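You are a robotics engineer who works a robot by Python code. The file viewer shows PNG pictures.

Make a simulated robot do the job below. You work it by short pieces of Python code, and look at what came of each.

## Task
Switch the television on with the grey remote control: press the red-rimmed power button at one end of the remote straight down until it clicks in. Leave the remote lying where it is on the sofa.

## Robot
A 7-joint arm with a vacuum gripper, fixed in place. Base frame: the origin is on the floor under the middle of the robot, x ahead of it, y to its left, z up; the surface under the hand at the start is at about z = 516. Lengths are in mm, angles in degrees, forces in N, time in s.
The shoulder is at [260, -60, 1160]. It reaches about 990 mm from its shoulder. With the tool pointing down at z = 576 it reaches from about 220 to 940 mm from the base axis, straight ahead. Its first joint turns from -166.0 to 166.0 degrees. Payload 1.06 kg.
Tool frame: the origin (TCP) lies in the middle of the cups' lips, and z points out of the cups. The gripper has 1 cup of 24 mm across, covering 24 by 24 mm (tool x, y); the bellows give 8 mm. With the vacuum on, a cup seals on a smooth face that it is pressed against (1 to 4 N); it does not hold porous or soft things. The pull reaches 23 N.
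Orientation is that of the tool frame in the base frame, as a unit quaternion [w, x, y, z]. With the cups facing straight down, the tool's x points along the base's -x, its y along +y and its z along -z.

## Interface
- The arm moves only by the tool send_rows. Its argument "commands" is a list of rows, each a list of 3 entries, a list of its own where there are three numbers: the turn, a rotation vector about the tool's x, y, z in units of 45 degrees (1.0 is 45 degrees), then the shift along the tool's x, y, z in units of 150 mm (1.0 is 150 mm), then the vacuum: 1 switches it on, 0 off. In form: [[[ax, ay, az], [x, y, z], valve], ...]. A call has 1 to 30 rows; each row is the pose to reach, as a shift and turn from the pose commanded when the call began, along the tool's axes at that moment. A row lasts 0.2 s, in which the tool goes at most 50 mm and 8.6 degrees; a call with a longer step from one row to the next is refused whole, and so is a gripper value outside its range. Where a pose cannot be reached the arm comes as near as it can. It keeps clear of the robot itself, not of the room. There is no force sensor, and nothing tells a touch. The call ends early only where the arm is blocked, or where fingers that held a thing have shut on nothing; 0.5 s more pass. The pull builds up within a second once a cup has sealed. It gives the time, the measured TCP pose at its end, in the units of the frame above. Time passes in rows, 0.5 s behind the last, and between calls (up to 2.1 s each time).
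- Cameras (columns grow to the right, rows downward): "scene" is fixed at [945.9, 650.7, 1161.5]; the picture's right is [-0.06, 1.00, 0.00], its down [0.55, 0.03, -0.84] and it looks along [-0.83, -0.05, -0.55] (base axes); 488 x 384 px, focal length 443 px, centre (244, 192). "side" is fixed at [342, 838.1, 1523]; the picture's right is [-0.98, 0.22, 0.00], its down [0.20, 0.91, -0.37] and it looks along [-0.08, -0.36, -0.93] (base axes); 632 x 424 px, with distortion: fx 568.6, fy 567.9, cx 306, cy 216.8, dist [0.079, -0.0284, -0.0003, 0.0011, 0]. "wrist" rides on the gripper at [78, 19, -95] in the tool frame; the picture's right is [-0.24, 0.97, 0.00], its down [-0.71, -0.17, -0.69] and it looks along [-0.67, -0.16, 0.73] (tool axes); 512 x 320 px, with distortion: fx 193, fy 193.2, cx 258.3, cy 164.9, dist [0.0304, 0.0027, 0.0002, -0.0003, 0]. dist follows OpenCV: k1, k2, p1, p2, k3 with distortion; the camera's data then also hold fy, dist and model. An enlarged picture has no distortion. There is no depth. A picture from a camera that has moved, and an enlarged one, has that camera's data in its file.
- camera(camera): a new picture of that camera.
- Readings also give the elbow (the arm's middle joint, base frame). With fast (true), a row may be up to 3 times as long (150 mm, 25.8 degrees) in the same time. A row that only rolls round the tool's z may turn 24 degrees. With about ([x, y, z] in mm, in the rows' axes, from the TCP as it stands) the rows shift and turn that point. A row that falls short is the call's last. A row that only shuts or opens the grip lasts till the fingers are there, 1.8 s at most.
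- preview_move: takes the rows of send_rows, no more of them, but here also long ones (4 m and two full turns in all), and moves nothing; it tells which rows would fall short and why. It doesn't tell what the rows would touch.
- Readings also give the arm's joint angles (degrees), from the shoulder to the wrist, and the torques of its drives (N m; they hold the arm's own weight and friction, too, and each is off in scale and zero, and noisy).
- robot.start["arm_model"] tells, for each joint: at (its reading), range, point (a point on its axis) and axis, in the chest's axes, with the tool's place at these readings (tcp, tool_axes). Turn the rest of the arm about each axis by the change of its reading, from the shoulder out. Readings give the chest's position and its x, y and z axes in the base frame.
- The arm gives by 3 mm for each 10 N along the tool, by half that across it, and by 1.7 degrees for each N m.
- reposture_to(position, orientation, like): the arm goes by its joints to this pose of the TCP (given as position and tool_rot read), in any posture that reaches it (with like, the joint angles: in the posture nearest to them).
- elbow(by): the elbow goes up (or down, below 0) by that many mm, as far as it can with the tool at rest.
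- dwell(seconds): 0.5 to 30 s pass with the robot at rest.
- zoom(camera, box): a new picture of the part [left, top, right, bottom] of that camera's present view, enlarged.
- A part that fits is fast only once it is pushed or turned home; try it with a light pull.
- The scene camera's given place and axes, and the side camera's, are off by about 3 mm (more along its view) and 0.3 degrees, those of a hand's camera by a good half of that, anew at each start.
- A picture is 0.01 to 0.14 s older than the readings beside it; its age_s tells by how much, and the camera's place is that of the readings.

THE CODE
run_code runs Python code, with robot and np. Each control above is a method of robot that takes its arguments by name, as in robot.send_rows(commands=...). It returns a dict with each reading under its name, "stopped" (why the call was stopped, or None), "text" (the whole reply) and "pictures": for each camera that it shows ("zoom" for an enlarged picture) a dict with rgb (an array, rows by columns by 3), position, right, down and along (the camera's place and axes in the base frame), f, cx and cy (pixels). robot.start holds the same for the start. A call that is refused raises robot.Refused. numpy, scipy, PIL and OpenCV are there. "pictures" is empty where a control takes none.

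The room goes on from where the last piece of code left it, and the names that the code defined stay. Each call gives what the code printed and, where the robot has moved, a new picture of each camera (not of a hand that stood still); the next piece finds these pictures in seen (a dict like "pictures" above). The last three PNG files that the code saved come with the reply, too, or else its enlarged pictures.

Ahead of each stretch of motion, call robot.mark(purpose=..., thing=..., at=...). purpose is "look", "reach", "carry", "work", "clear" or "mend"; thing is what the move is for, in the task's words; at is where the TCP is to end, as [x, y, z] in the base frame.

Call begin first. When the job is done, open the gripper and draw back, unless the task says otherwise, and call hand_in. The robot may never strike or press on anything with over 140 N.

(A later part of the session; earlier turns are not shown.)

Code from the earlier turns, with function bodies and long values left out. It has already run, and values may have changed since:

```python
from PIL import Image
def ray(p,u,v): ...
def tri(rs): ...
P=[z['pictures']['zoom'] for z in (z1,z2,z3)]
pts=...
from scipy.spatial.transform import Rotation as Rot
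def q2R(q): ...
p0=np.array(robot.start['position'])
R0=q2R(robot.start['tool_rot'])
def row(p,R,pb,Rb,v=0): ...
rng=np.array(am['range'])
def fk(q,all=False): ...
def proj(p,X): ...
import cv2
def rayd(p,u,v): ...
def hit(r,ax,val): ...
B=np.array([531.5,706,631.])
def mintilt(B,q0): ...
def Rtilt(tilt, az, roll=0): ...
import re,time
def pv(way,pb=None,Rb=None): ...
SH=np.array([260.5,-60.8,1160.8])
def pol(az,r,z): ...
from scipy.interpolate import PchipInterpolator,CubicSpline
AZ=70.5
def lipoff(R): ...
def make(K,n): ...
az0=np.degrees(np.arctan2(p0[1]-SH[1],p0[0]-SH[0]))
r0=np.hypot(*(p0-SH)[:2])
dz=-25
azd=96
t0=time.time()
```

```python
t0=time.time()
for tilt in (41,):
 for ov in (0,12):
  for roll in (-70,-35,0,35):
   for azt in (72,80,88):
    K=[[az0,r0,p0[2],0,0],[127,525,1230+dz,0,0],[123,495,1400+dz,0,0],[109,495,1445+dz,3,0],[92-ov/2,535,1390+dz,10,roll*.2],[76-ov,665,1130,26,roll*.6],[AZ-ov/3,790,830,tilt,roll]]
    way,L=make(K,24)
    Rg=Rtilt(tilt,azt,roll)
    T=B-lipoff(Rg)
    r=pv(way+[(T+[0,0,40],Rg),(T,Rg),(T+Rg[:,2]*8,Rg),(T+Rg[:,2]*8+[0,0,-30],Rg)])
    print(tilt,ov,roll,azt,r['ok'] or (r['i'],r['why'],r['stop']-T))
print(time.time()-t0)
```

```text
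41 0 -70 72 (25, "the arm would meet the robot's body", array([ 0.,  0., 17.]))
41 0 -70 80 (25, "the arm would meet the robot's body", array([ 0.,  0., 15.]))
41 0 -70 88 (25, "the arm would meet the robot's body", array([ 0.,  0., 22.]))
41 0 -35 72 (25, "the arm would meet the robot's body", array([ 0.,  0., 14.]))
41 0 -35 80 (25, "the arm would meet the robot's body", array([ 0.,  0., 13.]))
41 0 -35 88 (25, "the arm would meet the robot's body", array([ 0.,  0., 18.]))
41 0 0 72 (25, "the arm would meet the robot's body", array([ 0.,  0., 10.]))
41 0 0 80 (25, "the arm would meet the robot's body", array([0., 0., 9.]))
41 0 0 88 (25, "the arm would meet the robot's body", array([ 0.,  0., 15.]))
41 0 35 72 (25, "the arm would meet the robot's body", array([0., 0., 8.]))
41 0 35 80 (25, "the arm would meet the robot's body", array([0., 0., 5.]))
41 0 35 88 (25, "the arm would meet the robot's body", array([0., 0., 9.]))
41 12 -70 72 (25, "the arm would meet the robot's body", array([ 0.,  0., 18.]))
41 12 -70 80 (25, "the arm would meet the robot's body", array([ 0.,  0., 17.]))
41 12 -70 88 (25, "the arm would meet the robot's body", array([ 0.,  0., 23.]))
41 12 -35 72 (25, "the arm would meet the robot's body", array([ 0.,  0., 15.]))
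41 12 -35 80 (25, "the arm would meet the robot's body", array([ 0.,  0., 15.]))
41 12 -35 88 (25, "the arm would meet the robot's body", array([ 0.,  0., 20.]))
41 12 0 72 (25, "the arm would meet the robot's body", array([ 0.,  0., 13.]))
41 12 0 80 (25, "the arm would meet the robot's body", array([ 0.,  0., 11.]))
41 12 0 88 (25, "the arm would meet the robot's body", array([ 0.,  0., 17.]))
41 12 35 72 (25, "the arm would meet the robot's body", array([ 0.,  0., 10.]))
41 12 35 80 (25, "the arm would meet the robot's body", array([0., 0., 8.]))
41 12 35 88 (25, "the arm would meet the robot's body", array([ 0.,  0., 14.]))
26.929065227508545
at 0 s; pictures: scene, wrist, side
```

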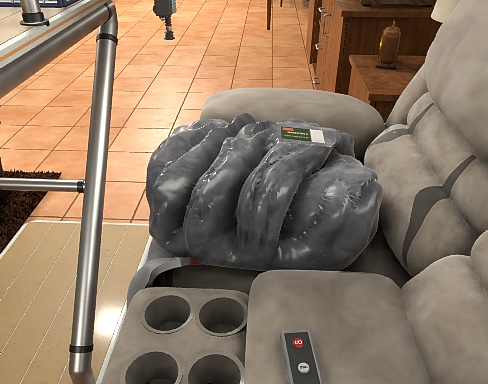

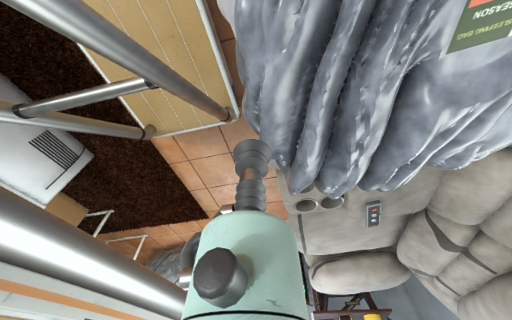

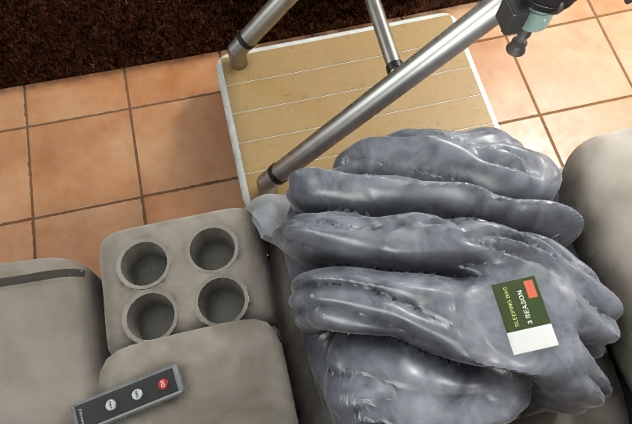

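```python
from scipy.optimize import least_squares
def ik(p,R,q0,q3):
    def f(x):
        q=np.r_[x[:2],q3,x[2:]];pp,RR=fk(q)
        return np.r_[pp-p,Rot.from_matrix(RR@R.T).as_rotvec()*300]
    r=least_squares(f,np.delete(np.array(q0,float),2));return np.r_[r.x[:2],q3,r.x[2:]],np.linalg.norm(r.fun)
for tilt in (38,40,42):
    Rg=Rtilt(tilt,72,0);T=B-lipoff(Rg)
    for nm,p in (('hover',T+[0,0,80]),('touch',T),('deep',T+Rg[:,2]*8+[0,0,-5])):
        for q3 in (0,20,40,60,80):
            q,e=ik(p,Rg,[-65,110,q3,30,-q3-10,28,90],q3)
            print(tilt,nm,q,round(e,2),fk(q,True)[2][3])
for tilt in (38,40,42,45):
  for azt in (70.5,76):
    Rg=Rtilt(tilt,azt,0);T=B-lipoff(Rg)
    print(tilt,azt,[('another' in pv([(T+Rg[:,2]*8+[0,0,-d],Rg)])['text']) for d in (0,4,8,12,16)])
```

```text
38 hover [-75.17  91.55   0.    47.83 -23.24   3.32  97.71] 4.41 [ 365.95  337.56 1110.16]
38 hover [ -59.21   92.38   20.     55.64 -124.63    9.27  174.1 ] 0.0 [ 459.52  299.51 1106.64]
38 hover [ -52.57   97.37   40.     56.03 -121.91   20.52  152.33] 0.0 [ 487.11  277.02 1077.85]
38 hover [ -47.7   105.14   60.     55.15 -127.66   30.78  137.3 ] 0.0 [ 500.26  253.44 1033.86]
38 hover [ -46.08  114.07   80.     53.64 -136.19   39.4   124.21] 0.0 [492.36 235.9  986.01]
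38 touch [-75.86 111.96   0.    13.91  -8.77  16.23  83.46] 2.7 [350.53 296.59 969.65]
38 touch [-65.07 106.18  20.    36.25 -95.27   7.54 145.64] 0.0 [ 411.21  295.46 1010.03]
38 touch [-72.84 115.97  40.     8.28 -55.65  20.49  89.43] 0.0 [342.01 289.06 952.66]
38 touch [ -57.7   114.32   60.     33.49 -117.38   22.02  126.05] 0.0 [428.51 268.91 972.6 ]
38 touch [ -57.72  119.3    80.     30.93 -127.51   27.22  115.84] 0.0 [418.39 261.82 952.61]
38 deep [-75.96 112.47   0.    14.68 -11.13  14.57  85.86] 11.8 [349.52 295.08 966.38]
38 deep [-69.23 109.81  20.    26.89 -66.65   9.66 119.07] 5.23 [381.3  295.79 985.83]
38 deep [-66.51 113.26  40.    22.81 -82.69  15.38 114.33] 3.25 [383.81 286.58 969.8 ]
38 deep [-64.99 116.49  60.    20.65 -99.29  19.84 110.33] 3.31 [382.23 280.87 958.81]
38 deep [ -64.85  119.52   80.     18.98 -114.48   23.46  105.29] 4.37 [376.78 278.18 951.2 ]
40 hover [-75.14  91.68   0.    46.88 -13.88   2.06  88.29] 9.0 [ 366.12  337.4  1109.23]
40 hover [ -58.09   92.83   20.     55.07 -137.82    9.06  186.12] 0.0 [ 466.3   295.16 1103.37]
40 hover [ -51.6    97.86   40.     56.5  -129.86   20.04  159.06] 0.0 [ 492.35  272.56 1074.38]
40 hover [ -46.79  105.76   60.     55.94 -133.08   29.96  141.41] 0.0 [ 504.28  248.57 1029.61]
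40 hover [ -45.2   114.85   80.     54.6  -140.18   38.28  126.82] 0.0 [495.2  230.57 980.9 ]
40 touch [-74.44 106.23   0.    32.07 -42.33   2.32 116.17] 0.0 [ 363.97  310.86 1007.38]
40 touch [-74.76 116.58  20.     5.72 -31.43  18.45  85.66] 0.0 [340.3  283.35 942.72]
40 touch [ -58.62  109.96   40.     36.66 -119.37   14.05  147.39] 0.0 [435.78 275.22 991.32]
40 touch [ -56.1   114.88   60.     35.27 -125.79   20.83  133.09] 0.0 [436.67 262.53 969.04]
40 touch [ -56.01  120.12   80.     33.13 -133.96   26.07  120.89] 0.0 [426.22 254.44 947.47]
40 deep [-75.89 112.45   0.    16.14 -14.48  11.39  89.16] 8.66 [349.95 295.03 966.49]
40 deep [-68.63 110.92  20.    26.25 -75.46   7.75 127.18] 1.37 [383.8  291.26 978.56]
40 deep [-66.36 114.21  40.    22.14 -87.84  13.41 118.98] 0.29 [383.48 283.3  963.73]
40 deep [ -65.01  117.28   60.     20.03 -103.03   17.74  113.63] 0.68 [380.91 278.36 953.85]
40 deep [ -64.94  120.17   80.     18.46 -117.37   21.23  107.8 ] 1.85 [375.24 276.2  947.2 ]
42 hover [-75.12  91.29   0.    46.72  -0.35   0.05  74.67] 11.22 [ 366.37  337.69 1112.05]
42 hover [ -57.25   93.26   20.     54.23 -149.47    9.17  196.84] 0.0 [ 471.23  291.75 1100.29]
42 hover [ -50.75   98.38   40.     56.67 -137.53   19.76  165.55] 0.0 [ 496.78  268.44 1070.66]
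42 hover [ -45.97  106.41   60.     56.49 -138.51   29.22  145.51] 0.0 [ 507.64  243.94 1025.16]
42 hover [ -44.4   115.65   80.     55.34 -144.22   37.15  129.45] 0.0 [497.42 225.51 975.77]
42 touch [-75.42 108.89   0.    24.3  -21.56   5.44  96.02] 3.11 [355.72 305.26 989.61]
42 touch [-75.47 118.52  20.     2.13 -29.9   17.78  84.24] 0.0 [334.1  276.95 930.85]
42 touch [ -57.35  110.54   40.     36.97 -130.73   13.08  157.45] 0.0 [442.24 269.78 987.47]
42 touch [ -54.86  115.52   60.     36.22 -133.74   19.69  139.75] 0.0 [442.34 256.87 964.92]
42 touch [ -54.72  120.94   80.     34.51 -140.02   24.81  125.64] 0.0 [431.48 248.12 942.43]
42 deep [-72.62 110.55   0.    27.26 -65.46   0.45 137.91] 0.0 [371.94 295.31 978.77]
42 deep [-71.6  114.18  20.    17.42 -56.14   9.27 109.09] 0.0 [361.88 286.8  957.67]
42 deep [-70.25 116.84  40.    13.55 -73.71  13.03 106.12] 0.0 [356.61 282.01 947.23]
42 deep [-68.88 118.72  60.    12.94 -94.14  15.59 105.94] 0.0 [355.82 280.75 944.89]
42 deep [ -66.95  120.72   80.     14.83 -115.9    18.37  106.8 ] 0.0 [362.53 278.09 943.77]
38 70.5 [False, False, False, False, False]
38 76 [False, False, False, False, False]
40 70.5 [False, False, False, False, False]
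40 76 [False, False, False, False, False]
42 70.5 [False, False, False, False, False]
42 76 [False, False, False, False, False]
45 70.5 [False, False, False, False, False]
45 76 [False, False, False, False, False]
at 0 s; pictures: scene, wrist, side
```

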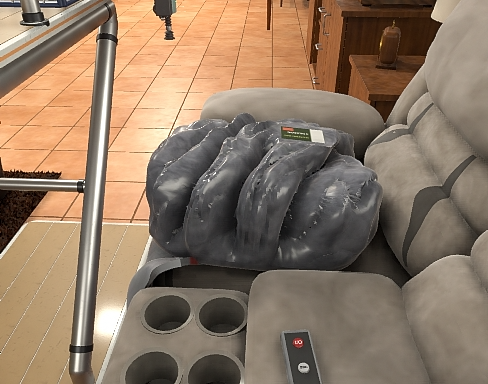

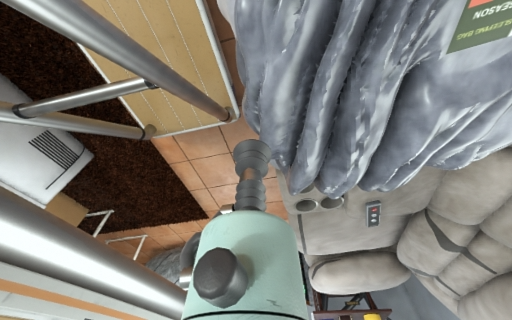

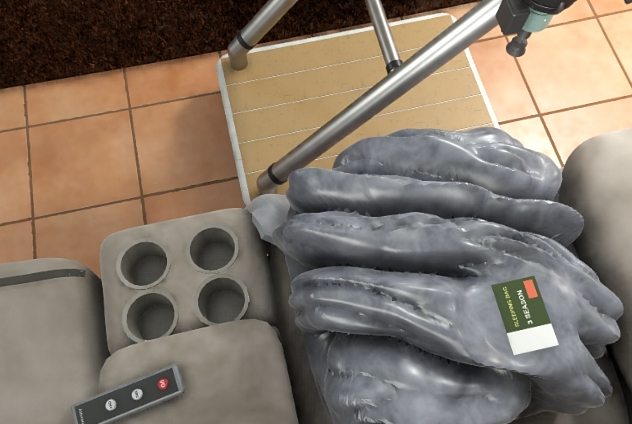

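```python
def reach(p,R):
    t=pv([(p,R)])['text'];return ('another posture' in t),t
def maxdepth(T,R,dirn,lo=-12,hi=20,n=5):
    for _ in range(n):
        m=(lo+hi)/2
        if reach(T+dirn*m,R)[0]:lo=m
        else:hi=m
    return lo
t0=time.time()
dn=np.array([0,0,-1.])
for tilt in (36,40,45,50,57,65):
    out=[]
    for azt in (70.5,78):
        Rg=Rtilt(tilt,azt,0);T=B-lipoff(Rg)
        out.append(maxdepth(T,Rg,dn))
    print(tilt,out,time.time()-t0)
```

```text
36 [-3.0, -1.0] 5.176239013671875
40 [2.0, 6.0] 10.685755252838135
45 [3.0, 11.0] 16.329198598861694
50 [5.0, 10.0] 21.197922706604004
57 [8.0, 8.0] 27.43106436729431
65 [8.0, 12.0] 33.16630411148071
at 0 s; pictures: scene, wrist, side
```

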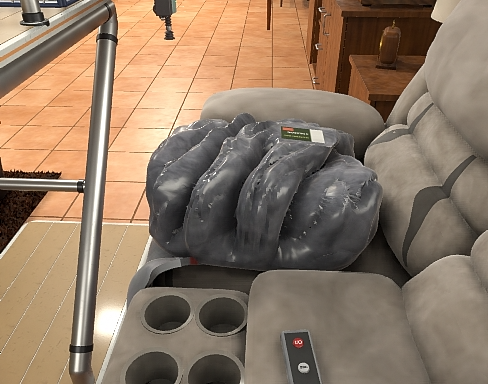

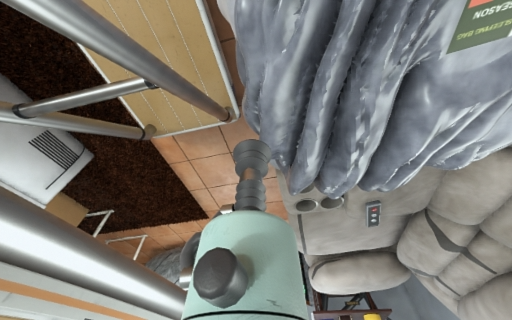

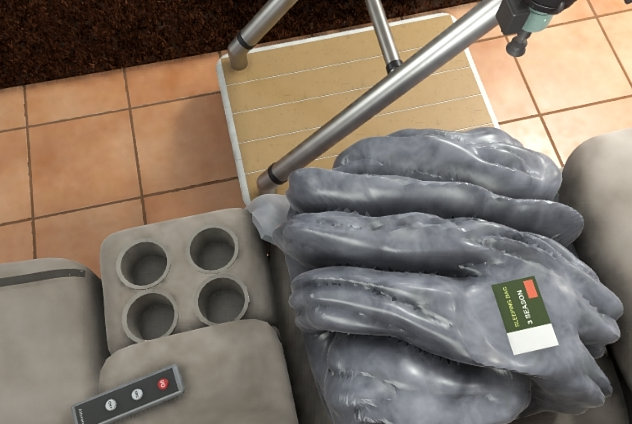

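```python
t0=time.time()
for tilt in (42,45,48,52):
    out=[]
    for azt in (75,81,85,90):
        Rg=Rtilt(tilt,azt,0);T=B-lipoff(Rg)
        out.append(maxdepth(T,Rg,dn,-6,26))
    print(tilt,out,time.time()-t0)
```

```text
42 [8.0, 10.0, 10.0, 7.0] 12.256384134292603
45 [8.0, 12.0, 13.0, 12.0] 23.880985260009766
48 [7.0, 12.0, 13.0, 16.0] 33.80058455467224
52 [7.0, 11.0, 12.0, 14.0] 43.99553871154785
at 0 s; pictures: scene, wrist, side
```

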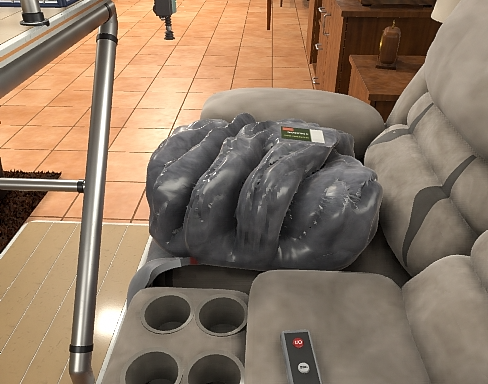

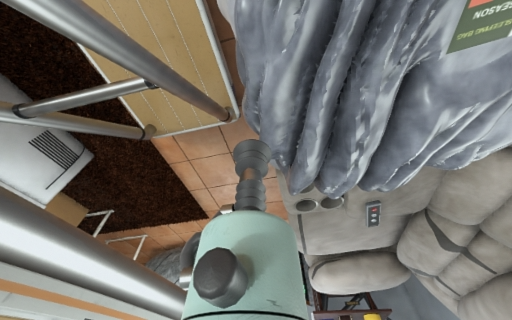

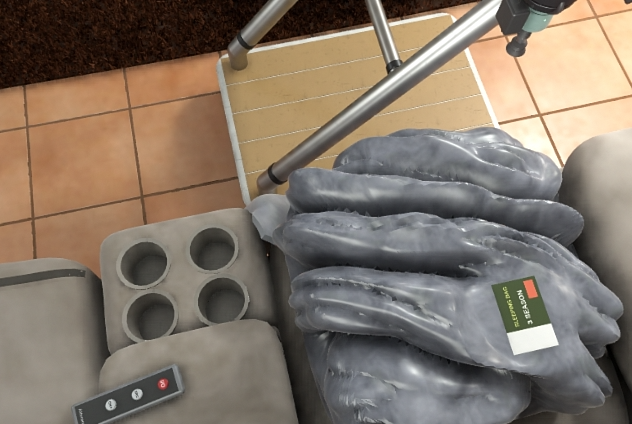

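```python
t0=time.time()
for tilt,azt in ((46,84),(49,88)):
  for roll in (0,40,80,120):
    K=[[az0,r0,p0[2],0,0],[127,525,1230+dz,0,0],[123,495,1400+dz,0,0],[109,495,1445+dz,3,0],[95,535,1390+dz,10,roll*.2],[80,665,1130,26,roll*.6],[AZ,790,830,tilt-4,roll]]
    way,L=make(K,24)
    Rg=Rtilt(tilt,azt,roll)
    T=B-lipoff(Rg)
    r=pv(way+[(T+[0,0,40],Rg),(T,Rg),(T+[0,0,-30],Rg)])
    print(tilt,roll,azt,r['ok'] or (r['i'],r['why'],r['stop']-T))
  Rg=Rtilt(tilt,azt,0);T=B-lipoff(Rg)
  for nm,p in (('hover',T+[0,0,80]),('touch',T),('deep',T+[0,0,-13])):
        for q3 in (0,15,30,45,60):
            q,e=ik(p,Rg,[-60,105,q3,45,-q3-60,20,120],q3)
            J=fk(q,True)[2]
            print(tilt,nm,q,round(e,2),J[3],J[5])
```

```text
46 0 84 (26, "the arm would meet the robot's body", array([0., 0., 0.]))
46 40 84 (26, "the arm would meet the robot's body", array([ 0.,  0., -4.]))
46 80 84 (26, "the arm would meet the robot's body", array([ 0.,  0., -8.]))
46 120 84 (26, "the arm would meet the robot's body", array([ 0.,  0., -9.]))
46 hover [-72.6   90.3    0.    56.13 -34.97 -14.37 110.14] 0.0 [ 384.   333.4 1119.2] [517.5  572.62 857.16]
46 hover [-66.93  90.43  15.    51.62 -15.    -5.69  76.3 ] 0.0 [ 412.97  323.16 1119.59] [517.49 572.6  857.13]
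46 hover [ -51.37   97.35   30.     47.03 -186.03    0.91  224.06] 9.0 [ 498.23  268.3  1074.02] [511.28 575.75 861.02]
46 hover [ -46.26  101.74   45.     54.75 -151.35   10.52  173.97] 0.0 [ 516.21  246.68 1049.39] [517.46 572.67 857.2 ]
46 hover [ -43.03  107.36   60.     56.85 -141.32   18.46  149.04] 0.0 [ 521.25  229.29 1018.68] [517.49 572.66 857.19]
46 touch [-71.77 105.16   0.    37.58 -47.64 -11.91 122.44] 0.0 [ 382.06  308.29 1014.62] [517.5  572.64 777.17]
46 touch [-68.   105.02  15.    36.   -41.48  -5.57 101.11] 0.0 [ 396.84  303.98 1016.89] [517.5  572.62 777.15]
46 touch [ -63.91  122.69   30.      1.12 -160.56  -18.25  201.89] 0.0 [387.61 243.67 908.81] [517.43 572.68 777.21]
46 touch [ -53.84  113.63   45.     33.55 -146.87    1.9   168.85] 0.0 [454.79 252.33 969.61] [517.47 572.67 777.2 ]
46 touch [ -51.91  116.17   60.     37.2  -133.78    9.24  140.98] 0.0 [457.08 245.33 960.83] [517.49 572.65 777.19]
46 deep [-71.2  108.79   0.    32.43 -54.97 -11.23 129.47] 0.0 [382.5  297.56 990.33] [517.5  572.64 764.18]
46 deep [-67.9  108.52  15.    31.92 -53.1   -5.68 112.2 ] 0.0 [393.93 294.91 993.38] [517.5  572.63 764.16]
46 deep [ -61.87  119.85   30.     11.38 -151.16  -11.89  191.07] 0.0 [404.08 249.62 925.46] [517.44 572.68 764.21]
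46 deep [ -56.51  115.6    45.     29.6  -134.25    1.05  157.35] 0.0 [436.27 255.35 957.06] [517.48 572.66 764.2 ]
46 deep [ -54.9   117.57   60.     32.27 -125.49    7.5   133.8 ] 0.0 [437.94 251.09 952.01] [517.5  572.64 764.18]
49 0 88 (26, "the arm would meet the robot's body", array([ 0.,  0., -4.]))
49 40 88 (26, "the arm would meet the robot's body", array([ 0.,  0., -9.]))
49 80 88 (26, "the arm would meet the robot's body", array([  0.,   0., -12.]))
49 120 88 (26, "the arm would meet the robot's body", array([  0.,   0., -11.]))
49 hover [-71.41  90.64   0.    57.28 -39.2  -19.95 114.4 ] 0.0 [ 392.12  330.49 1116.76] [526.58 564.51 849.94]
49 hover [-65.1   90.5   15.    55.82 -32.06 -12.57  92.93] 0.0 [ 425.09  318.07 1119.11] [526.58 564.5  849.92]
49 hover [-59.82  92.56  30.    46.89   6.17  -0.86  40.66] 0.76 [ 450.27  304.69 1108.19] [526.93 564.06 849.53]
49 hover [ -45.43  103.56   45.     46.98 -185.65    0.95  207.75] 0.23 [ 517.99  240.31 1036.77] [526.39 564.64 850.14]
49 hover [ -41.8   108.39   60.     55.99 -146.98   13.15  154.3 ] 0.0 [ 525.43  221.9  1011.7 ] [526.56 564.54 849.98]
49 touch [-70.68 105.68   0.    37.97 -49.58 -17.17 124.71] 0.0 [ 388.61  304.64 1011.11] [526.58 564.52 769.95]
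49 touch [-66.26 105.25  15.    38.17 -50.46 -11.52 109.82] 0.0 [ 407.65  299.12 1015.31] [526.58 564.51 769.94]
49 touch [-62.59 106.1   30.    36.59 -43.99  -4.95  88.26] 0.0 [ 421.43  292.35 1013.35] [526.57 564.49 769.92]
49 touch [ -63.96  124.     45.      1.22 -161.17  -19.07  189.29] 0.0 [379.   245.26 906.54] [526.52 564.56 769.99]
49 touch [ -51.05  117.26   60.     35.72 -139.13    3.41  146.46] 0.0 [459.22 239.35 953.98] [526.57 564.54 769.97]
49 deep [-70.21 109.47   0.    32.3  -55.49 -16.26 130.5 ] 0.0 [387.97 293.46 985.82] [526.58 564.53 756.96]
49 deep [-66.37 108.91  15.    33.14 -58.88 -11.25 117.94] 0.0 [402.89 290.17 990.76] [526.58 564.52 756.95]
49 deep [-62.99 109.52  30.    32.87 -57.76  -5.53 101.41] 0.0 [414.65 285.01 990.47] [526.58 564.5  756.93]
49 deep [ -60.33  121.39   45.     12.67 -152.43  -12.24  178.18] 0.0 [403.74 246.92 921.74] [526.54 564.56 756.99]
49 deep [ -54.03  118.34   60.     31.72 -126.53    2.27  135.21] 0.0 [440.99 246.06 947.23] [526.57 564.53 756.96]
at 0 s; pictures: scene, wrist, side
```

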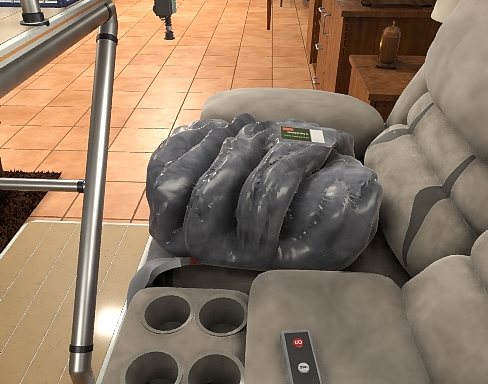

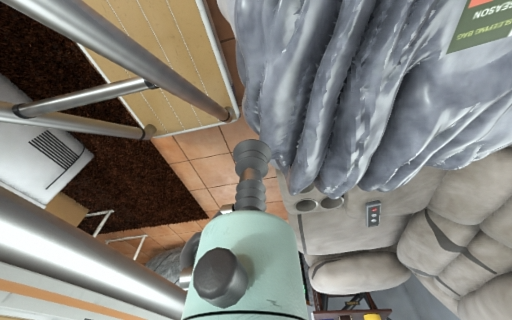

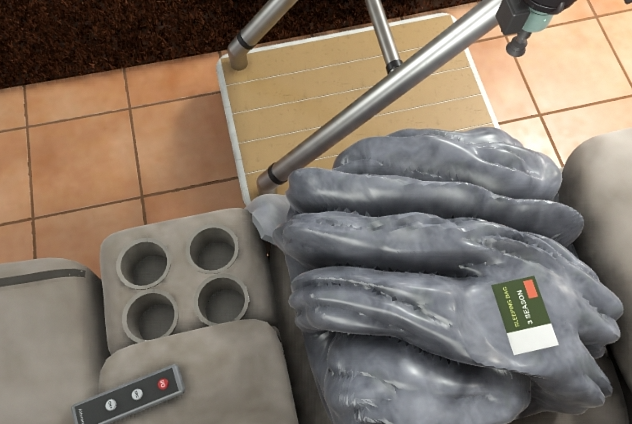

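```python
K=[[az0,r0,p0[2],0,0],[127,525,1230+dz,0,0],[123,495,1400+dz,0,0],[109,495,1445+dz,0,0],[90,500,1400+dz,0,0],[65,480,1250,0,0]]
way,L=make(K,16)
U=Rtilt(0,0,0)
for nm,ww in dict(top=[[290,200,1100],[290,200,900]],top2=[[330,210,1100],[330,210,900]],front=[[500,180,1100],[500,180,955],[250,180,955]],front2=[[500,230,1100],[500,230,955],[250,230,955]],side=[[450,380,1100],[330,380,955],[330,100,955]],side2=[[450,380,1100],[290,380,955],[290,100,955]]).items():
    r=pv(way+[(np.array(p,float),U) for p in ww]);print(nm,r['ok'] or (r['i'],r['why'],r['stop']))
def ik5(p,R,q0,q5):
    def f(x):
        q=np.r_[x[:4],q5,x[4:]];pp,RR=fk(q)
        return np.r_[pp-p,Rot.from_matrix(RR@R.T).as_rotvec()*300]
    r=least_squares(f,np.delete(np.array(q0,float),4));return np.r_[r.x[:4],q5,r.x[4:]],np.linalg.norm(r.fun)
Rg=Rtilt(46,85,20);T=B-lipoff(Rg)
for nm,p in (('hover',T+[0,0,70]),('touch',T),('deep',T+[0,0,-13])):
    for q5 in (-50,-70,-90,-110,-130):
        q,e=ik5(p,Rg,[-60,105,30,45,q5,0,30-q5],q5);J=fk(q,True)[2]
        print(nm,q,round(e,2),J[3])
```

```text
top (16, 'joint 4 at its end (1 is at the shoulder)', array([ 296.62,  206.66, 1105.73]))
top2 (17, "the arm would meet the robot's body", array([330., 210., 972.]))
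front (18, "the arm would meet the robot's body", array([383., 180., 955.]))
front2 (18, "the arm would meet the robot's body", array([383., 230., 955.]))
side (18, "the arm would meet the robot's body", array([330., 253., 955.]))
side2 (17, "the arm would meet the robot's body", array([330.01, 380.  , 991.26]))
hover [-74.79  93.63  -9.47  53.2  -50.   -19.05 113.33] 10.0 [ 374.31  333.15 1095.78]
hover [-65.69  95.28   9.49  48.21 -70.    -9.3  113.33] 24.92 [ 422.49  313.68 1084.03]
hover [-58.08  98.75  28.94  46.16 -90.    -0.   113.32] 29.29 [ 457.48  291.55 1063.83]
hover [ -50.99  103.28   47.96   48.2  -110.      9.29  113.33] 24.91 [ 487.1   265.46 1040.13]
hover [ -44.39  109.99   65.73   53.18 -130.     19.04  113.33] 9.98 [ 508.95  232.67 1004.31]
touch [-69.7  104.96   6.02  37.61 -50.   -10.32  98.52] 0.0 [ 391.61  305.63 1016.21]
touch [-65.75 108.    16.88  33.   -70.    -6.16 106.21] 8.01 [406.71 291.64 997.19]
touch [-60.96 111.1   35.46  31.21 -90.    -0.   106.2 ] 10.17 [422.06 277.29 982.05]
touch [ -56.18  114.34   53.79   33.   -110.      6.15  106.2 ] 7.99 [438.3  261.74 969.21]
touch [ -51.16  120.99   79.63   37.57 -130.     15.99   98.32] 0.0 [450.21 236.62 941.93]
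deep [-65.23 109.34  28.29  30.15 -50.    -0.74  75.85] 0.0 [402.1  290.66 991.14]
deep [-65.94 110.2   18.48  30.34 -70.    -5.63 104.68] 3.09 [401.94 286.66 982.95]
deep [-61.57 113.14  37.02  28.72 -90.    -0.   104.67] 4.89 [414.65 273.82 969.43]
deep [ -57.23  116.23   55.35   30.33 -110.      5.63  104.68] 3.08 [428.5  260.15 958.02]
deep [ -56.55  115.34   44.9    30.11 -130.      0.7   133.6 ] 0.0 [436.58 256.21 958.68]
at 0 s; pictures: scene, wrist, side
```

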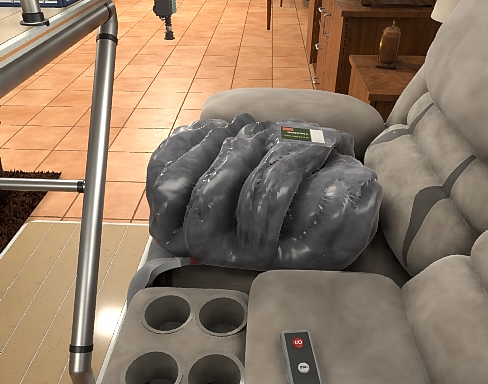

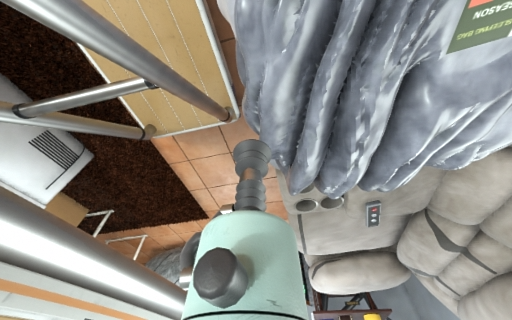

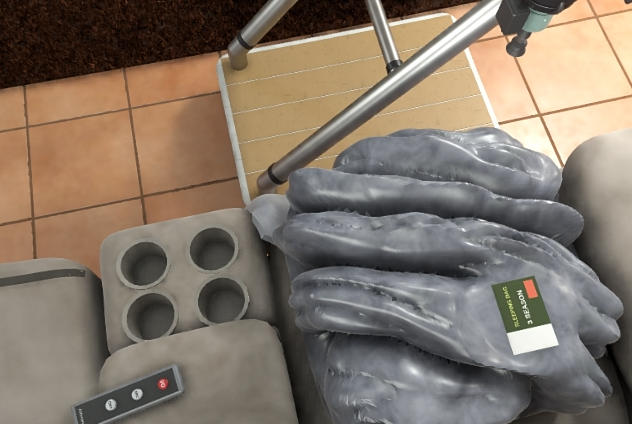

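```python
C=np.array([360,230,960.])
def clr(q,w=0.5):
    J=fk(q,True)[2];u=(J[2]-J[1]);u/=np.linalg.norm(u)
    E=w*J[3]+(1-w)*(J[1]+413*u)
    s=np.linspace(.4,1,120)[:,None];Pp=J[1]+s*(E-J[1])
    return np.linalg.norm(np.maximum(Pp-C,0),axis=1).min()
def family(p,R):
    out=[]
    for q3 in range(-30,75,8):
        for s5,s6 in ((-30,-15),(-140,10),(0,-20)):
            q,e=ik(p,R,[-65,107,q3,35,s5,s6,50-s5-q3],q3)
            if e<.2 and np.all(q>rng[:,0]) and np.all(q<rng[:,1]) and not any(np.abs(q-o).max()<1 for o in out): out.append(q)
    return out
for tilt,azt,d in ((42,81,10),(45,75,8),(45,85,13),(48,90,16),(52,75,7),(52,85,12),(45,70.5,3)):
    Rg=Rtilt(tilt,azt,20);T=B-lipoff(Rg)+dn*d
    F=family(T,Rg)
    print(tilt,azt,d)
    for w in (0,.5,1):
        if F:
            q=max(F,key=lambda q:clr(q,w));print('  ',w,round(clr(q,w),1),q)
Rg=Rtilt(46,85,20);T=B-lipoff(Rg)+dn*10
for q in family(T,Rg):print(q,[round(clr(q,w),1) for w in (0,.5,1)])
```

```text
42 81 10
   0 99.3 [ -59.71  111.03   34.     33.21 -112.39    3.8   127.93]
   0.5 82.8 [ -59.71  111.03   34.     33.21 -112.39    3.8   127.93]
   1 66.0 [ -59.71  111.03   34.     33.21 -112.39    3.8   127.93]
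45 75 8
   0 97.2 [ -57.8   112.55   34.     30.92 -149.5     5.29  161.43]
   0.5 81.5 [ -57.8   112.55   34.     30.92 -149.5     5.29  161.43]
   1 65.4 [ -57.8   112.55   34.     30.92 -149.5     5.29  161.43]
45 85 13
   0 95.2 [-66.3  108.74  18.    32.38 -63.67  -4.82  99.22]
   0.5 78.3 [-66.3  108.74  18.    32.38 -63.67  -4.82  99.22]
   1 61.2 [-66.3  108.74  18.    32.38 -63.67  -4.82  99.22]
48 90 16
   0 91.8 [-60.32 112.17  34.    31.6  -87.02  -5.45 105.21]
   0.5 75.1 [-60.32 112.17  34.    31.6  -87.02  -5.45 105.21]
   1 58.2 [-60.32 112.17  34.    31.6  -87.02  -5.45 105.21]
52 75 7
   0 94.6 [-74.88 108.46   2.    26.49   4.63  -6.99  48.43]
   0.5 77.9 [-74.88 108.46   2.    26.49   4.63  -6.99  48.43]
   1 61.2 [-74.88 108.46   2.    26.49   4.63  -6.99  48.43]
52 85 12
   0 97.4 [-65.3  108.67  26.    32.22 -36.37  -8.46  64.38]
   0.5 80.6 [-65.3  108.67  26.    32.22 -36.37  -8.46  64.38]
   1 63.9 [-63.76 109.29  34.    30.61 -31.49  -5.22  51.33]
45 70.5 3
   0 107.6 [ -59.29  109.62   26.     33.6  -150.86    7.8   170.33]
   0.5 91.5 [ -59.29  109.62   26.     33.6  -150.86    7.8   170.33]
   1 75.1 [ -59.29  109.62   26.     33.6  -150.86    7.8   170.33]
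[-77.6  112.09 -30.    31.56 -47.54 -21.3  134.09] [np.float64(73.7), np.float64(58.4), np.float64(42.9)]
[-76.1  110.58 -22.    32.41 -50.45 -19.19 128.37] [np.float64(82.3), np.float64(66.1), np.float64(49.7)]
[-74.34 109.34 -14.    33.1  -52.97 -16.83 122.31] [np.float64(89.0), np.float64(72.2), np.float64(55.3)]
[-72.42 108.41  -6.    33.6  -54.94 -14.26 115.76] [np.float64(93.6), np.float64(76.6), np.float64(59.6)]
[-70.43 107.83   2.    33.88 -56.08 -11.49 108.5 ] [np.float64(97.0), np.float64(80.0), np.float64(63.0)]
[-68.49 107.61  10.    33.84 -55.94  -8.51 100.08] [np.float64(99.4), np.float64(82.5), np.float64(65.5)]
[-66.76 107.75  18.    33.27 -53.63  -5.28  89.7 ] [np.float64(100.4), np.float64(83.6), np.float64(66.7)]
[-65.53 108.29  26.    31.49 -47.31  -1.54  75.59] [np.float64(99.2), np.float64(82.5), np.float64(65.8)]
[-65.99 109.92  34.    24.52 -29.3    4.84  50.46] [np.float64(88.8), np.float64(72.5), np.float64(56.7)]
[-69.23 114.51  42.    10.67 -22.09  13.13  36.51] [np.float64(56.1), np.float64(42.3), np.float64(31.3)]
[-69.53 115.68  50.     8.63 -30.58  14.35  37.15] [np.float64(48.5), np.float64(36.9), np.float64(28.3)]
[ -55.15  115.39   50.     32.52 -129.01    3.36  127.27] [np.float64(90.8), np.float64(76.6), np.float64(61.7)]
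[-69.67 116.45  58.     7.53 -39.12  15.12  37.77] [np.float64(43.5), np.float64(34.3), np.float64(27.9)]
[ -54.31  116.65   58.     33.6  -124.92    6.77  115.34] [np.float64(87.3), np.float64(74.0), np.float64(59.9)]
at 0 s; pictures: none, as the robot has not moved
```

```python
K=[[az0,r0,p0[2],0,0],[127,525,1205,0,0],[123,495,1375,2,2],[109,500,1425,6,5],[94,545,1375,14,9],[82,620,1250,24,13]]
way,L=make(K,22);print(L)
Ps=np.array([p0]+[w[0] for w in way]);print(np.linalg.norm(np.diff(Ps,axis=0),axis=1))
r=pv(way);print(r['text'])
if r['ok']:
    robot.mark(purpose='reach',thing='power button of the grey remote control',at=way[-1][0].tolist())
    res=robot.send_rows(commands=[row(p,R,p0,R0) for p,R in way]);print(res['text'])
    pc,Rc=way[-1]
```

```text
964.3719101269991
[22.96 45.92 45.92 45.92 45.92 45.92 45.92 45.91 45.89 45.83 45.69 45.7
 45.79 45.81 45.81 45.85 45.89 45.91 45.91 45.92 45.92 22.96]
every row is in reach
t: 5.5
position: [345.5, 551.9, 1251.2]
tool_rot: [0.052, -0.112, 0.972, 0.202]
joint angles: [-107.3, 22.8, -24.4, 90.2, 10.4, 45.1, 67.7]
joint torques: [0.63, -22.89, 1.22, -6.67, -1.09, -0.44, 0.13]
elbow: [218.8, 131.1, 1528.3]
joints allow a turn about the tool's z of: [70.0, -290.0]
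chest position: [261.3, 0.0, 1160.3]
chest axes: [[1.0, 0.0, -0.0007], [0.0, 1.0, -0.0007], [0.0007, 0.0007, 1.0]]
at 6 s; pictures: scene, wrist, side
```

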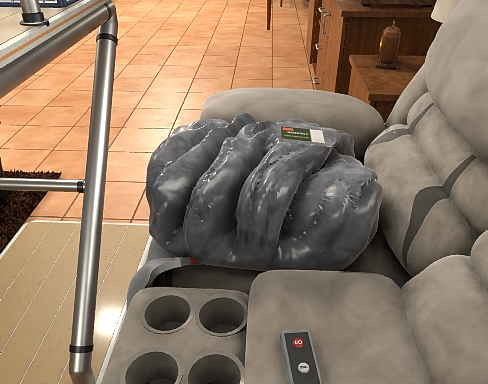

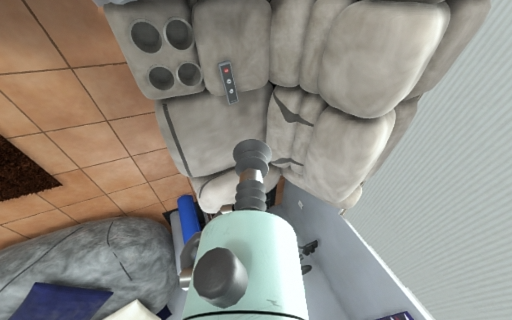

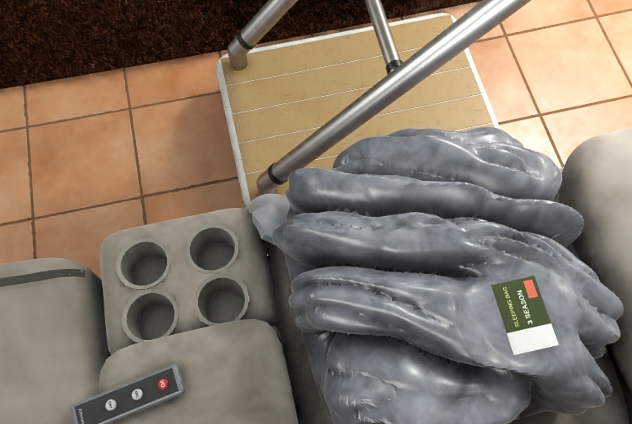

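```python
z4=robot.zoom(camera='wrist',box=[190,56,270,108]);W1=z4['pictures']['zoom']
Rg=Rtilt(46,86,15);T=B-lipoff(Rg);H=T+[0,0,70]
qn=np.array(res['joint angles'])
for q3 in (8,14,20):
    q,e=ik(H,Rg,[-67,92,q3,50,-30,-10,80],q3);print(q,e)
qh,e=ik(H,Rg,[-67,92,14,50,-30,-10,80],14)
for s in np.linspace(0,1,11):
    p,R,J=fk(qn+(qh-qn)*s,True);u=(H-pc)/np.linalg.norm(H-pc)
    print(p,J[3],round(np.linalg.norm(np.cross(p-pc,u))))
# least-norm continuation to the press
def jac(q):
    p,R=fk(q);Jm=np.zeros((6,7))
    for i in range(7):
        d=np.zeros(7);d[i]=.01;pp,RR=fk(q+d);Jm[:,i]=np.r_[pp-p,Rot.from_matrix(RR@R.T).as_rotvec()*300]/.01
    return Jm
q=qh.copy()
for dzz in range(70,-13,-1):
    for _ in range(2):
        p,R=fk(q);q=q+np.linalg.pinv(jac(q))@np.r_[T+[0,0,dzz]-p,Rot.from_matrix(Rg@R.T).as_rotvec()*300]
    if dzz in(30,0,-10):print(dzz,q,clr(q))
```

```text
[-68.73  91.65   8.    53.94 -36.22 -11.49  88.66] 8.561050551842251e-13
[-66.57  91.83  14.    52.49 -29.52  -8.11  76.43] 3.001876458179827e-13
[-64.7   92.38  20.    49.27 -15.84  -3.73  57.31] 2.7671720257437746e-11
[ 345.79  550.95 1252.37] [ 218.54  128.64 1527.96] 1
[ 360.92  595.62 1214.55] [ 219.75  173.01 1501.56] 31
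[ 377.12  636.18 1169.78] [ 227.64  214.32 1470.11] 57
[ 394.37  671.31 1118.84] [ 241.57  251.23 1434.13] 76
[ 412.52  699.94 1062.98] [ 260.64  282.63 1394.2 ] 87
[ 431.38  721.33 1003.72] [ 283.79  307.59 1350.96] 91
[450.77 735.07 942.71] [ 309.79  325.41 1305.09] 87
[470.56 741.08 881.56] [ 337.33  335.67 1257.27] 75
[490.7  739.47 821.67] [ 365.02  338.21 1208.23] 57
[511.21 730.48 764.12] [ 391.51  333.16 1158.69] 31
[532.08 714.32 709.63] [ 415.5   320.9  1109.36] 0
30 [-66.03  98.82  17.52  44.08 -34.28  -6.01  77.01] 137.93481865704777
0 [-64.94 105.65  24.98  35.22 -42.97  -2.39  77.57] 99.1747210715473
-10 [-64.22 108.75  30.9   31.22 -49.26  -0.12  77.61] 82.39617388651224
at 6 s; pictures: 354_zoom.png
```

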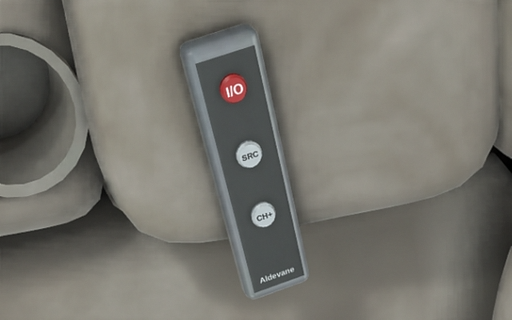

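```python
print(tri([ray(p,*uv) for p,uv in zip(P+[W1],pts['pow']+[(234,89.5)])]))
qh,e=ik(H,Rg,[-67,92,9,50,-30,-10,80],9)
def R2q(R): x,y,z,w=Rot.from_matrix(R).as_quat();return [w,x,y,z]
robot.mark(purpose='reach',thing='power button of the grey remote control',at=H.tolist())
res=robot.reposture_to(position=H.tolist(),orientation=R2q(Rg),like=qh.tolist());print(res['text']);print(H,R2q(Rg),qh)
pc,Rc=H,Rg
```

```text
(array([531.8 , 705.35, 630.62]), [2.5, 3.7, 2.0, 1.4])
t: 8.7
position: [531.2, 714.6, 708.9]
tool_rot: [0.079, -0.121, 0.914, 0.38]
joint angles: [-67.7, 91.1, 10.8, 54.2, -32.3, -10.0, 82.0]
joint torques: [0.44, -36.51, 3.68, -4.7, -0.49, -0.94, 0.08]
elbow: [409.6, 326.6, 1112.7]
chest position: [260.7, 1.3, 1157.9]
chest axes: [[1.0, 0.0, -0.001], [0.0, 1.0, -0.0011], [0.001, 0.0011, 1.0]]
[532.08 714.32 709.63] [np.float64(0.07789925799940696), np.float64(-0.12014999344122365), np.float64(0.9126298068250743), np.float64(0.38288708567101504)] [-68.36  91.66   9.    53.76 -35.35 -10.95  86.86]
at 9 s; pictures: scene, wrist, side
```

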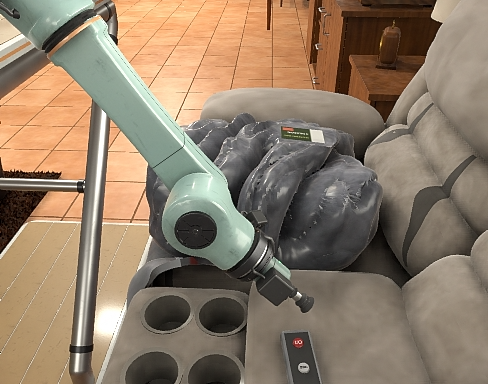

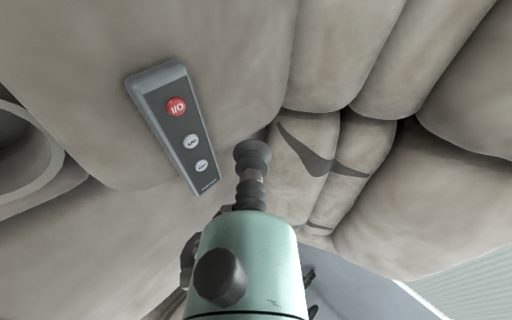

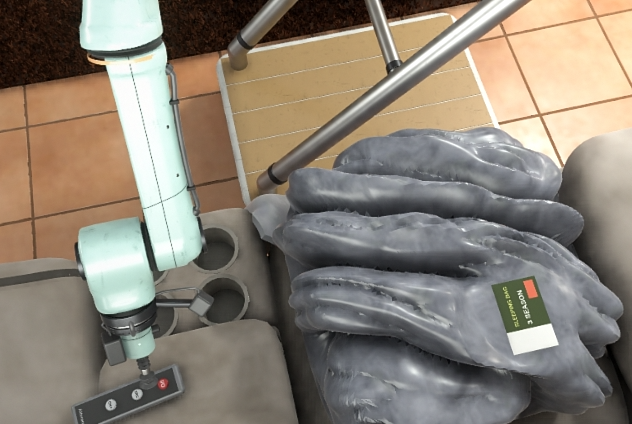

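```python
Z=[robot.zoom(camera='scene',box=[260,285,350,356])['pictures']['zoom'],robot.zoom(camera='side',box=[100,345,205,415])['pictures']['zoom'],robot.zoom(camera='wrist',box=[150,90,294,180])['pictures']['zoom']]
pm=np.array(res['position']);Rm=q2R(res['tool_rot'])
def circ(c,R,r,n=48):
    a=np.linspace(0,2*np.pi,n,endpoint=False);return c+r*(np.cos(a)[:,None]*R[:,0]+np.sin(a)[:,None]*R[:,1])
def overlay(p,sets,name,k=2):
    im=cv2.resize(p['rgb'],None,fx=k,fy=k,interpolation=cv2.INTER_CUBIC)
    for Xs,col in sets:
        for x in Xs:
            u=proj(p,x)*k;cv2.circle(im,(int(round(u[0])),int(round(u[1]))),1,col,-1)
    Image.fromarray(im).save(name)
for p,n in zip(Z,'abc'):
    overlay(p,[(circ(pm,Rm,12),(0,255,0)),(circ(B,np.eye(3),8),(0,255,255))],n+'.png');print(proj(p,pm),proj(p,B))
print(pv([(T+[0,0,20],Rg),(T,Rg),(T+[0,0,-30],Rg)],pc,Rc)['text'])
```

```text
[268.63 114.32] [212.16 317.63]
[308.2  223.57] [380.79 220.46]
[382.74 226.6 ] [109.1   71.58]
would fall short: row 3 (row 3: the arm would meet the robot's body; short by 14.0 mm and 0.0 degrees; no clear posture reaches the last pose from here)
at 9 s; pictures: scene, wrist, side, a.png, b.png, c.png
```

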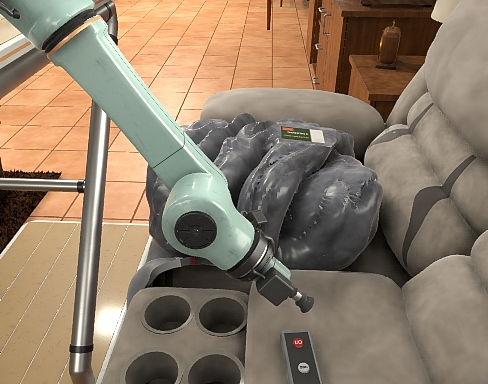

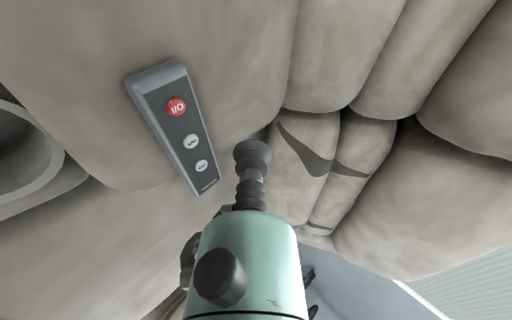

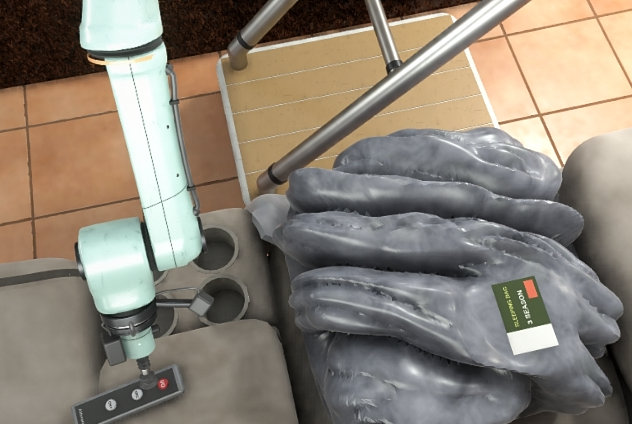

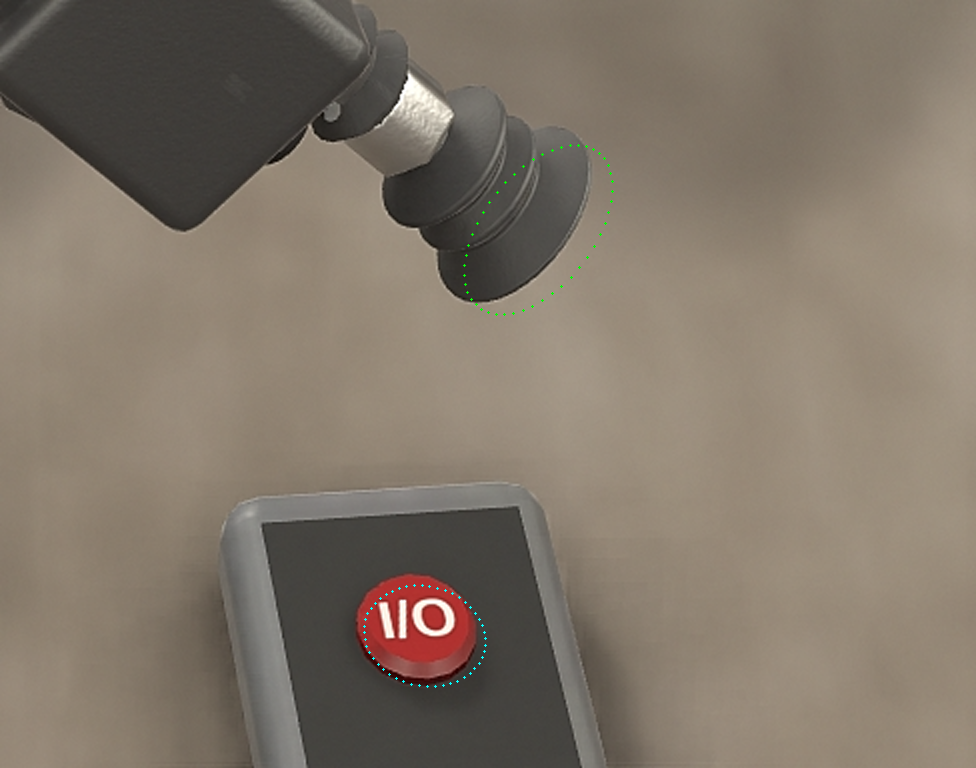

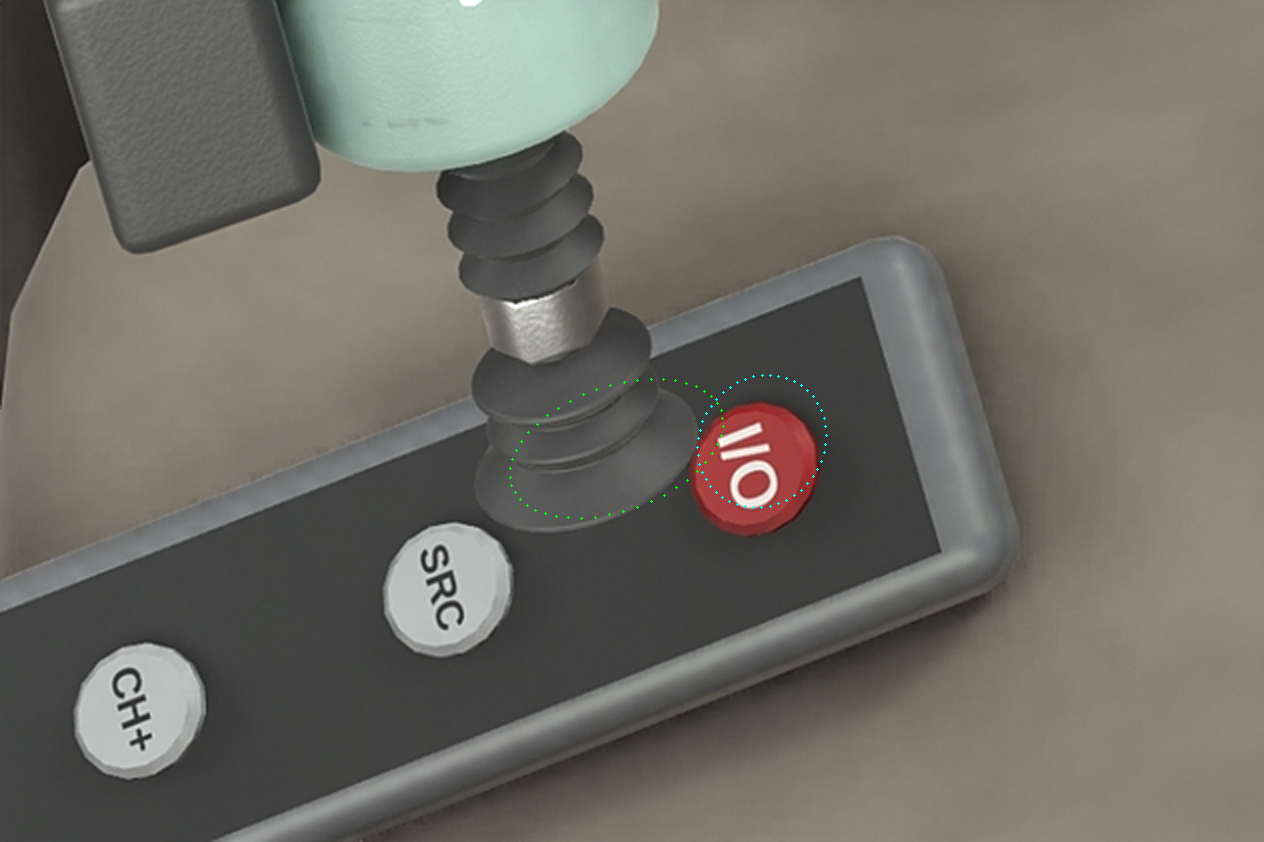

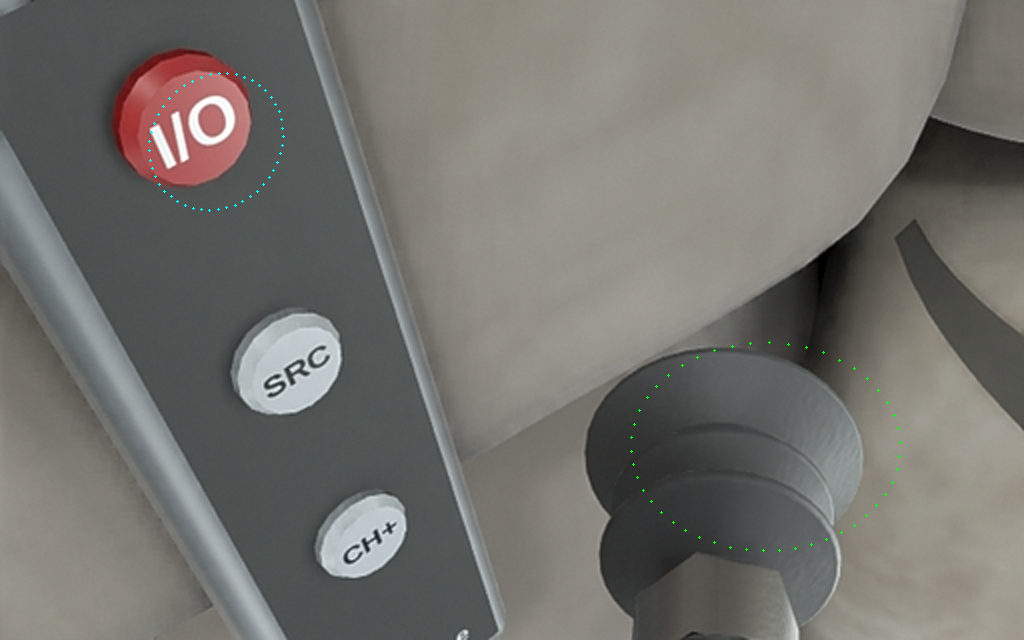

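```python
off=[np.array(o)/2 for o in ((-24,-16),(-31,10.5),(-42.5,9))]
ob=[np.array(o)/2 for o in ((416,619),(752,468),(193,128))]
# as a turn of each camera
rs=[ray(p,*(u-o)) for p,u,o in zip(Z,ob,off)];print(tri(rs),tri(rs[:2]))
# as a shift of each camera
rs2=[];sh=[]
for p,u,o in zip(Z,ob,off):
    dep=(pm-p['position'])@p['along'];s=-(o[0]*p['right']+o[1]*p['down'])*dep/p['f'];sh.append(s)
    oo,d=ray(p,*u);rs2.append((oo+s,d))
print(sh);print(tri(rs2),tri(rs2[:2]))
```

```text
(array([529.88, 708.56, 629.73]), [0.5, 0.5, 0.6]) (array([529.62, 708.28, 628.78]), [0.0, 0.0])
[array([ 0.91,  3.02, -1.65]), array([-3.69, -0.31,  0.44]), array([-0.74,  3.05,  2.28])]
(array([530.  , 708.2 , 629.52]), [0.2, 0.3, 0.2]) (array([529.84, 708.19, 629.21]), [0.2, 0.2])
at 9 s; pictures: none, as the robot has not moved
```

```python
B2=np.array([530.0,708.3,629.6])
T=B2-lipoff(Rg)+(pc-pm)
print(T,pv([(T+[0,0,4],Rg),(T+[0,0,-30],Rg)],pc,Rc)['text'])
def go(way,purpose,thing='power button of the grey remote control'):
    global pc,Rc,res,pm,Rm
    robot.mark(purpose=purpose,thing=thing,at=np.array(way[-1][0]).tolist())
    res=robot.send_rows(commands=[row(p,R,pc,Rc) for p,R in way]);print(res['text'])
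    pc,Rc=np.array(way[-1][0]),way[-1][1];pm=np.array(res['position']);Rm=q2R(res['tool_rot'])
g=T+[0,0,4]
go([(pc+(g-pc)*f,Rg) for f in (.2,.5,.77,.93,1)],'reach')
def look():
    Zs=[robot.zoom(camera='scene',box=[262,312,342,375])['pictures']['zoom'],robot.zoom(camera='side',box=[100,345,205,415])['pictures']['zoom'],robot.zoom(camera='wrist',box=[190,120,294,185])['pictures']['zoom']]
    for p,n,s in zip(Zs,'abc',sh):
        overlay(p,[(circ(pm-s,Rm,12.3),(0,255,0)),(circ(B2-s,np.eye(3),6.6,24),(0,255,255))],n+'.png')
    return Zs
Z1=look();tq0=np.array(res['joint torques'])
```

```text
[531.46 716.33 638.96] would fall short: row 2 (row 2: the arm would meet the robot's body; short by 17.0 mm and 0.0 degrees; no clear posture reaches the last pose from here)
t: 10.2
position: [531.1, 716.1, 642.6]
tool_rot: [0.079, -0.121, 0.914, 0.38]
joint angles: [-66.1, 103.9, 19.9, 37.9, -42.8, -4.6, 82.6]
joint torques: [0.5, -35.92, 4.19, -4.58, -0.58, -0.93, 0.04]
elbow: [406.2, 304.7, 1024.7]
joints allow a turn about the tool's z of: [140.0, -120.0]
chest position: [260.7, 1.3, 1157.9]
chest axes: [[1.0, 0.0, -0.001], [0.0, 1.0, -0.0011], [0.001, 0.0011, 1.0]]
at 10 s; pictures: scene, wrist, side, a.png, b.png, c.png
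```

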